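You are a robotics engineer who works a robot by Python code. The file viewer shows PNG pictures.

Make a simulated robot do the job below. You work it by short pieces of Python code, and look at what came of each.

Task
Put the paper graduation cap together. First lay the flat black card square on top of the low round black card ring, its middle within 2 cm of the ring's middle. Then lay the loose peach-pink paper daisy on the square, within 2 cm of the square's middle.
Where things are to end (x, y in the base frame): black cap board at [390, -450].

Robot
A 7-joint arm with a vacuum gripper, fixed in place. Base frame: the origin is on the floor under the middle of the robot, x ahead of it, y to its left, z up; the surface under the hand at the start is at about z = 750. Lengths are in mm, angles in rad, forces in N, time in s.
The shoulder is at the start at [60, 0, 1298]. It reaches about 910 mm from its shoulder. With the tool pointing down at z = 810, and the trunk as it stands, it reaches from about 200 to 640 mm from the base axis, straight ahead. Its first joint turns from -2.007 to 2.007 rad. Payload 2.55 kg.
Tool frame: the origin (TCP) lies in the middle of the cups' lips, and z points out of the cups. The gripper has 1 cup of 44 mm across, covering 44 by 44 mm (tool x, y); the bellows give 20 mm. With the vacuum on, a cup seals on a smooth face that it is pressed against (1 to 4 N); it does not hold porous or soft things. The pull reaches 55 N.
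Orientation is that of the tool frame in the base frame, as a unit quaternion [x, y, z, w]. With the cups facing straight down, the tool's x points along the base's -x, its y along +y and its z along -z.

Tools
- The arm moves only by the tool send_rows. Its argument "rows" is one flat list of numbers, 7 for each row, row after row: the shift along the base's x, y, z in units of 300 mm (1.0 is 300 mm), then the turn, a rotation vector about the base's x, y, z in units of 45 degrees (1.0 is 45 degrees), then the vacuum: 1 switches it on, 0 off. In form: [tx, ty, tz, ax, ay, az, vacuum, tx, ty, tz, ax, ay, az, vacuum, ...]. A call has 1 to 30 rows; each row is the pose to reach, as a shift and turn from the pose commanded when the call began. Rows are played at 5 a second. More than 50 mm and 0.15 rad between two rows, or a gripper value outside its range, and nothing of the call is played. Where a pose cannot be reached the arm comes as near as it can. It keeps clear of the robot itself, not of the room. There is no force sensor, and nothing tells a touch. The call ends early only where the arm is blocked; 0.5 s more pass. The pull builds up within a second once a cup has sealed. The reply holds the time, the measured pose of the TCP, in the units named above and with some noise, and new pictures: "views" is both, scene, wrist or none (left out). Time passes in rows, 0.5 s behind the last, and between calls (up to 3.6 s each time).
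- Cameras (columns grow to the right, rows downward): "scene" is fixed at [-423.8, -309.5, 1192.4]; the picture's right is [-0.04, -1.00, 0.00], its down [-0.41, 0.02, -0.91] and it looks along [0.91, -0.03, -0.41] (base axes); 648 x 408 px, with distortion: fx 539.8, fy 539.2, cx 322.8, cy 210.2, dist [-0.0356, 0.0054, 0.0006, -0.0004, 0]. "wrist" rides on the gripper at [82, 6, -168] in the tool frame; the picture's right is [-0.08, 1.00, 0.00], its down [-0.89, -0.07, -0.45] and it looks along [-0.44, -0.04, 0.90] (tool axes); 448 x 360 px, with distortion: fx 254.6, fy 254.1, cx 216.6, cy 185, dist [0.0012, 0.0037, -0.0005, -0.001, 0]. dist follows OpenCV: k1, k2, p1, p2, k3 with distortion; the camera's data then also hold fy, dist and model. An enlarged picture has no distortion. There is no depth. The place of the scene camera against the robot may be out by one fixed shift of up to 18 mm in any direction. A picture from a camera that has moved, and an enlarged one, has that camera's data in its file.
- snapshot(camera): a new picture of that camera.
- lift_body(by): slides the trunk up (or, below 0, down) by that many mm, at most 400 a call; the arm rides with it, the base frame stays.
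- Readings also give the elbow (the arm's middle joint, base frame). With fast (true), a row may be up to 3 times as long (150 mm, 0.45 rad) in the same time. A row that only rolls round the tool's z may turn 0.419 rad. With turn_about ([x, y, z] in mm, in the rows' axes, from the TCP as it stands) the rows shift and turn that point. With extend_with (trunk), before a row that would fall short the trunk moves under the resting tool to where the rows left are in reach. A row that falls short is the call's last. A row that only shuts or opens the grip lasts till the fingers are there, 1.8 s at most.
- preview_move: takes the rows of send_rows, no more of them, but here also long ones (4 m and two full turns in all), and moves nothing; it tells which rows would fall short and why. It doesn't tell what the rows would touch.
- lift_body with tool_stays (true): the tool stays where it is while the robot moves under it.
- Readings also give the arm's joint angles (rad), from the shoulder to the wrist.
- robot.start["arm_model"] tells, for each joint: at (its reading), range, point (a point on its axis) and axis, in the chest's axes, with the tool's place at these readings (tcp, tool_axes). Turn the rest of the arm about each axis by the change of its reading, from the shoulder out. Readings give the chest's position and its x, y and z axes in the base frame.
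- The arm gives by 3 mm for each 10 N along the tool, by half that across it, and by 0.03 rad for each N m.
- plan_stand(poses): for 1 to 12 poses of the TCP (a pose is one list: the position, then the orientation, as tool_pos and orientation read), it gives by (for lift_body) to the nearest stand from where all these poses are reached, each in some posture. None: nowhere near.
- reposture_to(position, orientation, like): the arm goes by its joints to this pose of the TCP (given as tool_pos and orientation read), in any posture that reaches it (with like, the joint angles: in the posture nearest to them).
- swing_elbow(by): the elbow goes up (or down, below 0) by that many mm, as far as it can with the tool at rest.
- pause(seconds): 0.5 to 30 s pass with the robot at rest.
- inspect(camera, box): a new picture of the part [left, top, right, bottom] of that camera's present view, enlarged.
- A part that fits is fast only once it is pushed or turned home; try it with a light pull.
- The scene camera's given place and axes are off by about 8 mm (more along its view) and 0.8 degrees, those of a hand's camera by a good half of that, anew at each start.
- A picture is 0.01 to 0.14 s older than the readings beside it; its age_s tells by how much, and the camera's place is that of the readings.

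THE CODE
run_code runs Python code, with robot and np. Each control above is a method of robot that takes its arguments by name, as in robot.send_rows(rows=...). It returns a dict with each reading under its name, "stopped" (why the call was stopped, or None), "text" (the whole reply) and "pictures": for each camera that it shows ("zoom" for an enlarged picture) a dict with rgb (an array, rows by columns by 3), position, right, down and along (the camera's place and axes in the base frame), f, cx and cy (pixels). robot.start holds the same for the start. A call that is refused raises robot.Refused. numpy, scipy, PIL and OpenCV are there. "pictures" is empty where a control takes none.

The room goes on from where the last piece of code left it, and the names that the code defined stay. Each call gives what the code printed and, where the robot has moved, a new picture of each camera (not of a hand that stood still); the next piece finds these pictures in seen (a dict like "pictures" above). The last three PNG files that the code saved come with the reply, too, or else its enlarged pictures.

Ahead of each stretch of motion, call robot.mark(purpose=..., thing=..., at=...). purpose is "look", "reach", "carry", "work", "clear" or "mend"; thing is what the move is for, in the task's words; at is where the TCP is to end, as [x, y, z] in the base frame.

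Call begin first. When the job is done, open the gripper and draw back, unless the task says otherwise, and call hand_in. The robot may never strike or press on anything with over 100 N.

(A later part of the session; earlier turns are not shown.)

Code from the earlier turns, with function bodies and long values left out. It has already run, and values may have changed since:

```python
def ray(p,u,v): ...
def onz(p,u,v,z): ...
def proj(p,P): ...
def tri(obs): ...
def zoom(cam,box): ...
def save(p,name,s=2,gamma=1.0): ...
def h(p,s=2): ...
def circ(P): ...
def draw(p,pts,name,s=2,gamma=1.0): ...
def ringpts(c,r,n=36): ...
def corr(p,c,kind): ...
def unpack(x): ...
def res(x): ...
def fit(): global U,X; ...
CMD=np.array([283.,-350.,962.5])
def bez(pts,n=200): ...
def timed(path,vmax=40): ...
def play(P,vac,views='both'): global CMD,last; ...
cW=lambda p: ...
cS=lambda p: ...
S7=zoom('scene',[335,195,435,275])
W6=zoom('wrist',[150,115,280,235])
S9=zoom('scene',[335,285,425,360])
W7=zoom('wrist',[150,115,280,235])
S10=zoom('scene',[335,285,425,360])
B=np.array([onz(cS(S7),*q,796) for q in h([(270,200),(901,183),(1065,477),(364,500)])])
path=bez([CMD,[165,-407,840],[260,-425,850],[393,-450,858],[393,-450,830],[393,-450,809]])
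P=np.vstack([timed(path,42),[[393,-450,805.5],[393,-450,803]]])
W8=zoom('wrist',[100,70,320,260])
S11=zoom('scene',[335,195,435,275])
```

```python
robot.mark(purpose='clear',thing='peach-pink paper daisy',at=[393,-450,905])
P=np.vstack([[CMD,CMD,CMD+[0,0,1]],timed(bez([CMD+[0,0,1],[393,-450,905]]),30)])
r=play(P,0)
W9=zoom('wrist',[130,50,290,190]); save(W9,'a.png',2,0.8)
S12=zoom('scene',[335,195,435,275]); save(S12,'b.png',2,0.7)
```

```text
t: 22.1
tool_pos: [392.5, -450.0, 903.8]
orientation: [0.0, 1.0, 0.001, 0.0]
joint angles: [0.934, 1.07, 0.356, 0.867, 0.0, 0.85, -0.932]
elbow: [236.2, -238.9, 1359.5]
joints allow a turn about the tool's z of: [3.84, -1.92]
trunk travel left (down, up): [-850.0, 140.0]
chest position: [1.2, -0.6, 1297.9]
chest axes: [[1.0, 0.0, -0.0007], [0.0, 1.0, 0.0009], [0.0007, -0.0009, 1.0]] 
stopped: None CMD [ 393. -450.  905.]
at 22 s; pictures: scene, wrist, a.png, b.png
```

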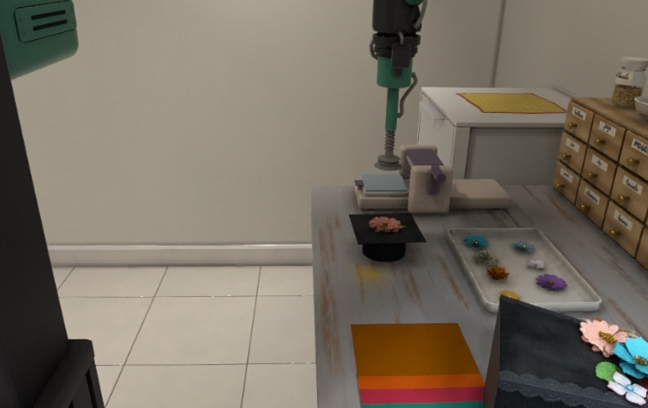

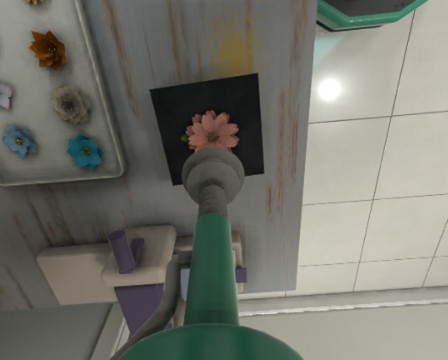

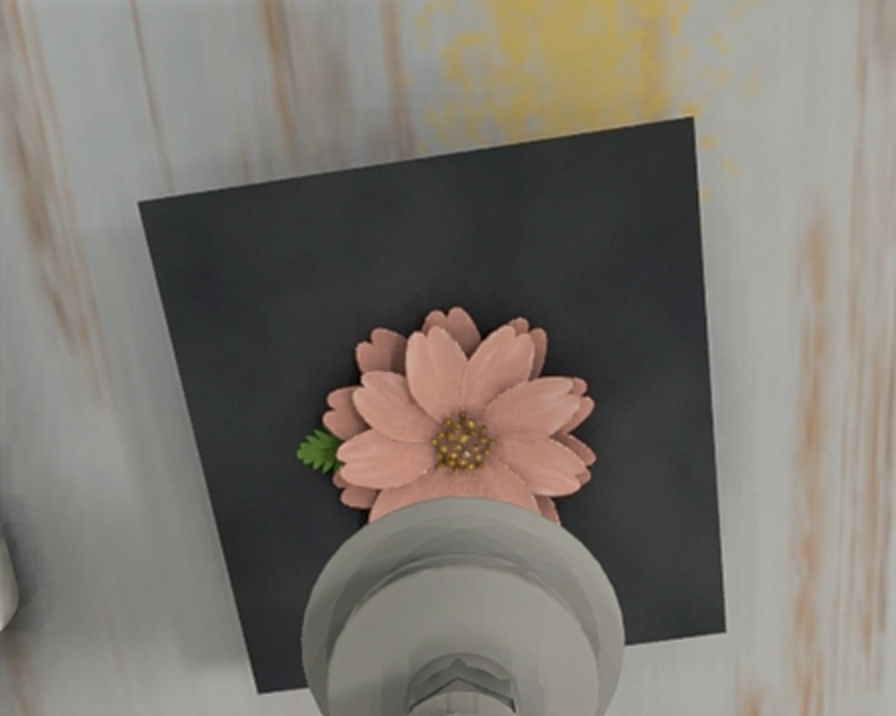

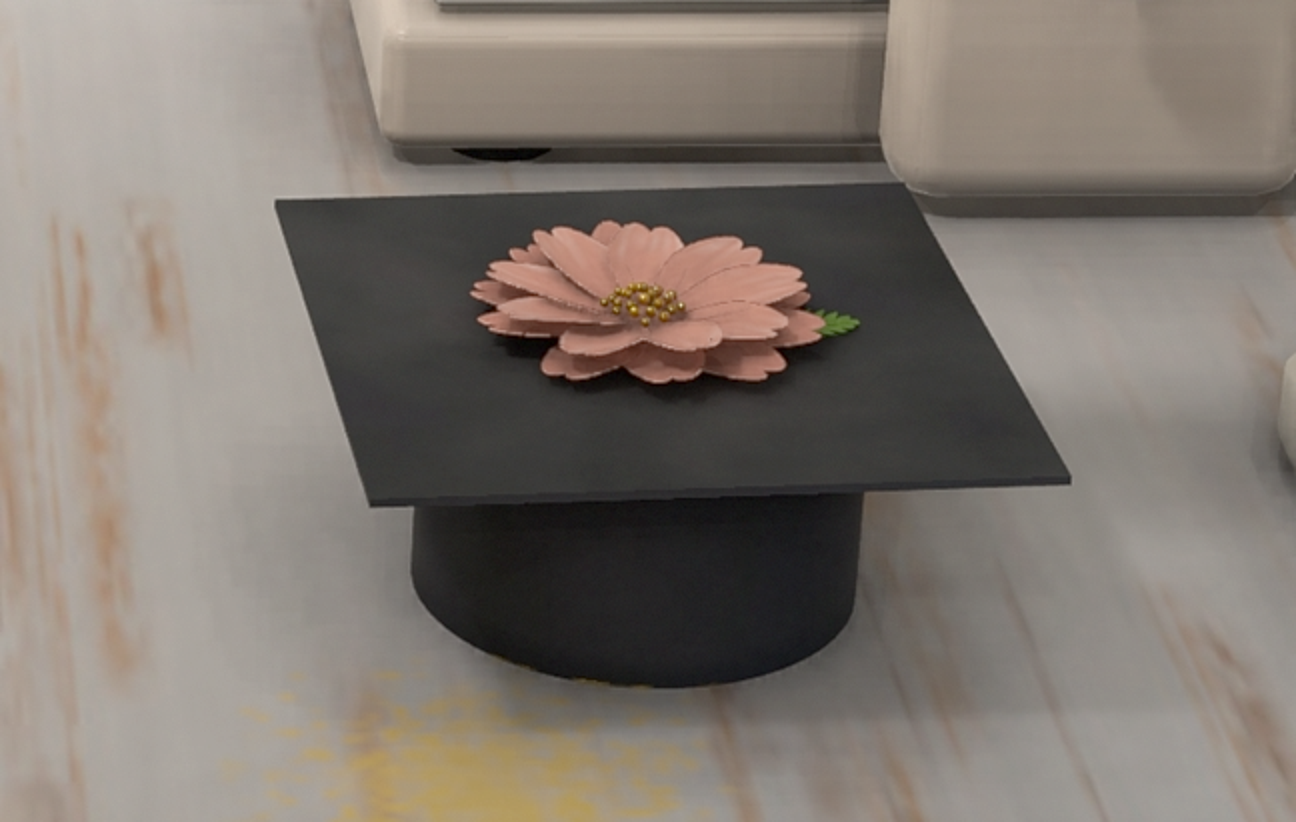

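```python
C=np.array([tri([(cW(W9),*a),(cS(S12),*b)])[0] for a,b in zip(h([(726,632),(258,694),(138,202),(694,117)]),h([(275,200),(906,183),(1070,477),(370,500)]))])
print('square corners',C,'middle',C.mean(0))
print('daisy',tri([(cW(W9),*h([(462,443)])[0]),(cS(S12),*h([(643,303)])[0])]))
print('ring',circ([onz(cS(S12),*q,U['tz']) for q in h([(412,572),(440,623),(508,662),(590,683),(660,688),(750,679),(820,651),(854,606)])]))
```

```text
square corners [[ 443.652 -393.036  795.667]
 [ 450.364 -502.479  795.781]
 [ 341.491 -509.19   795.821]
 [ 334.739 -399.982  795.636]] middle [ 392.562 -451.172  795.726]
daisy (array([ 393.344, -449.486,  800.605]), [0.5546653778077739, 0.5546653778078])
ring (array([ 394.9, -450.4,   37. ]), np.float64(0.11))
at 22 s; pictures: none, as the robot has not moved
```

Request:
hand_in()

```text
Handed in.
```

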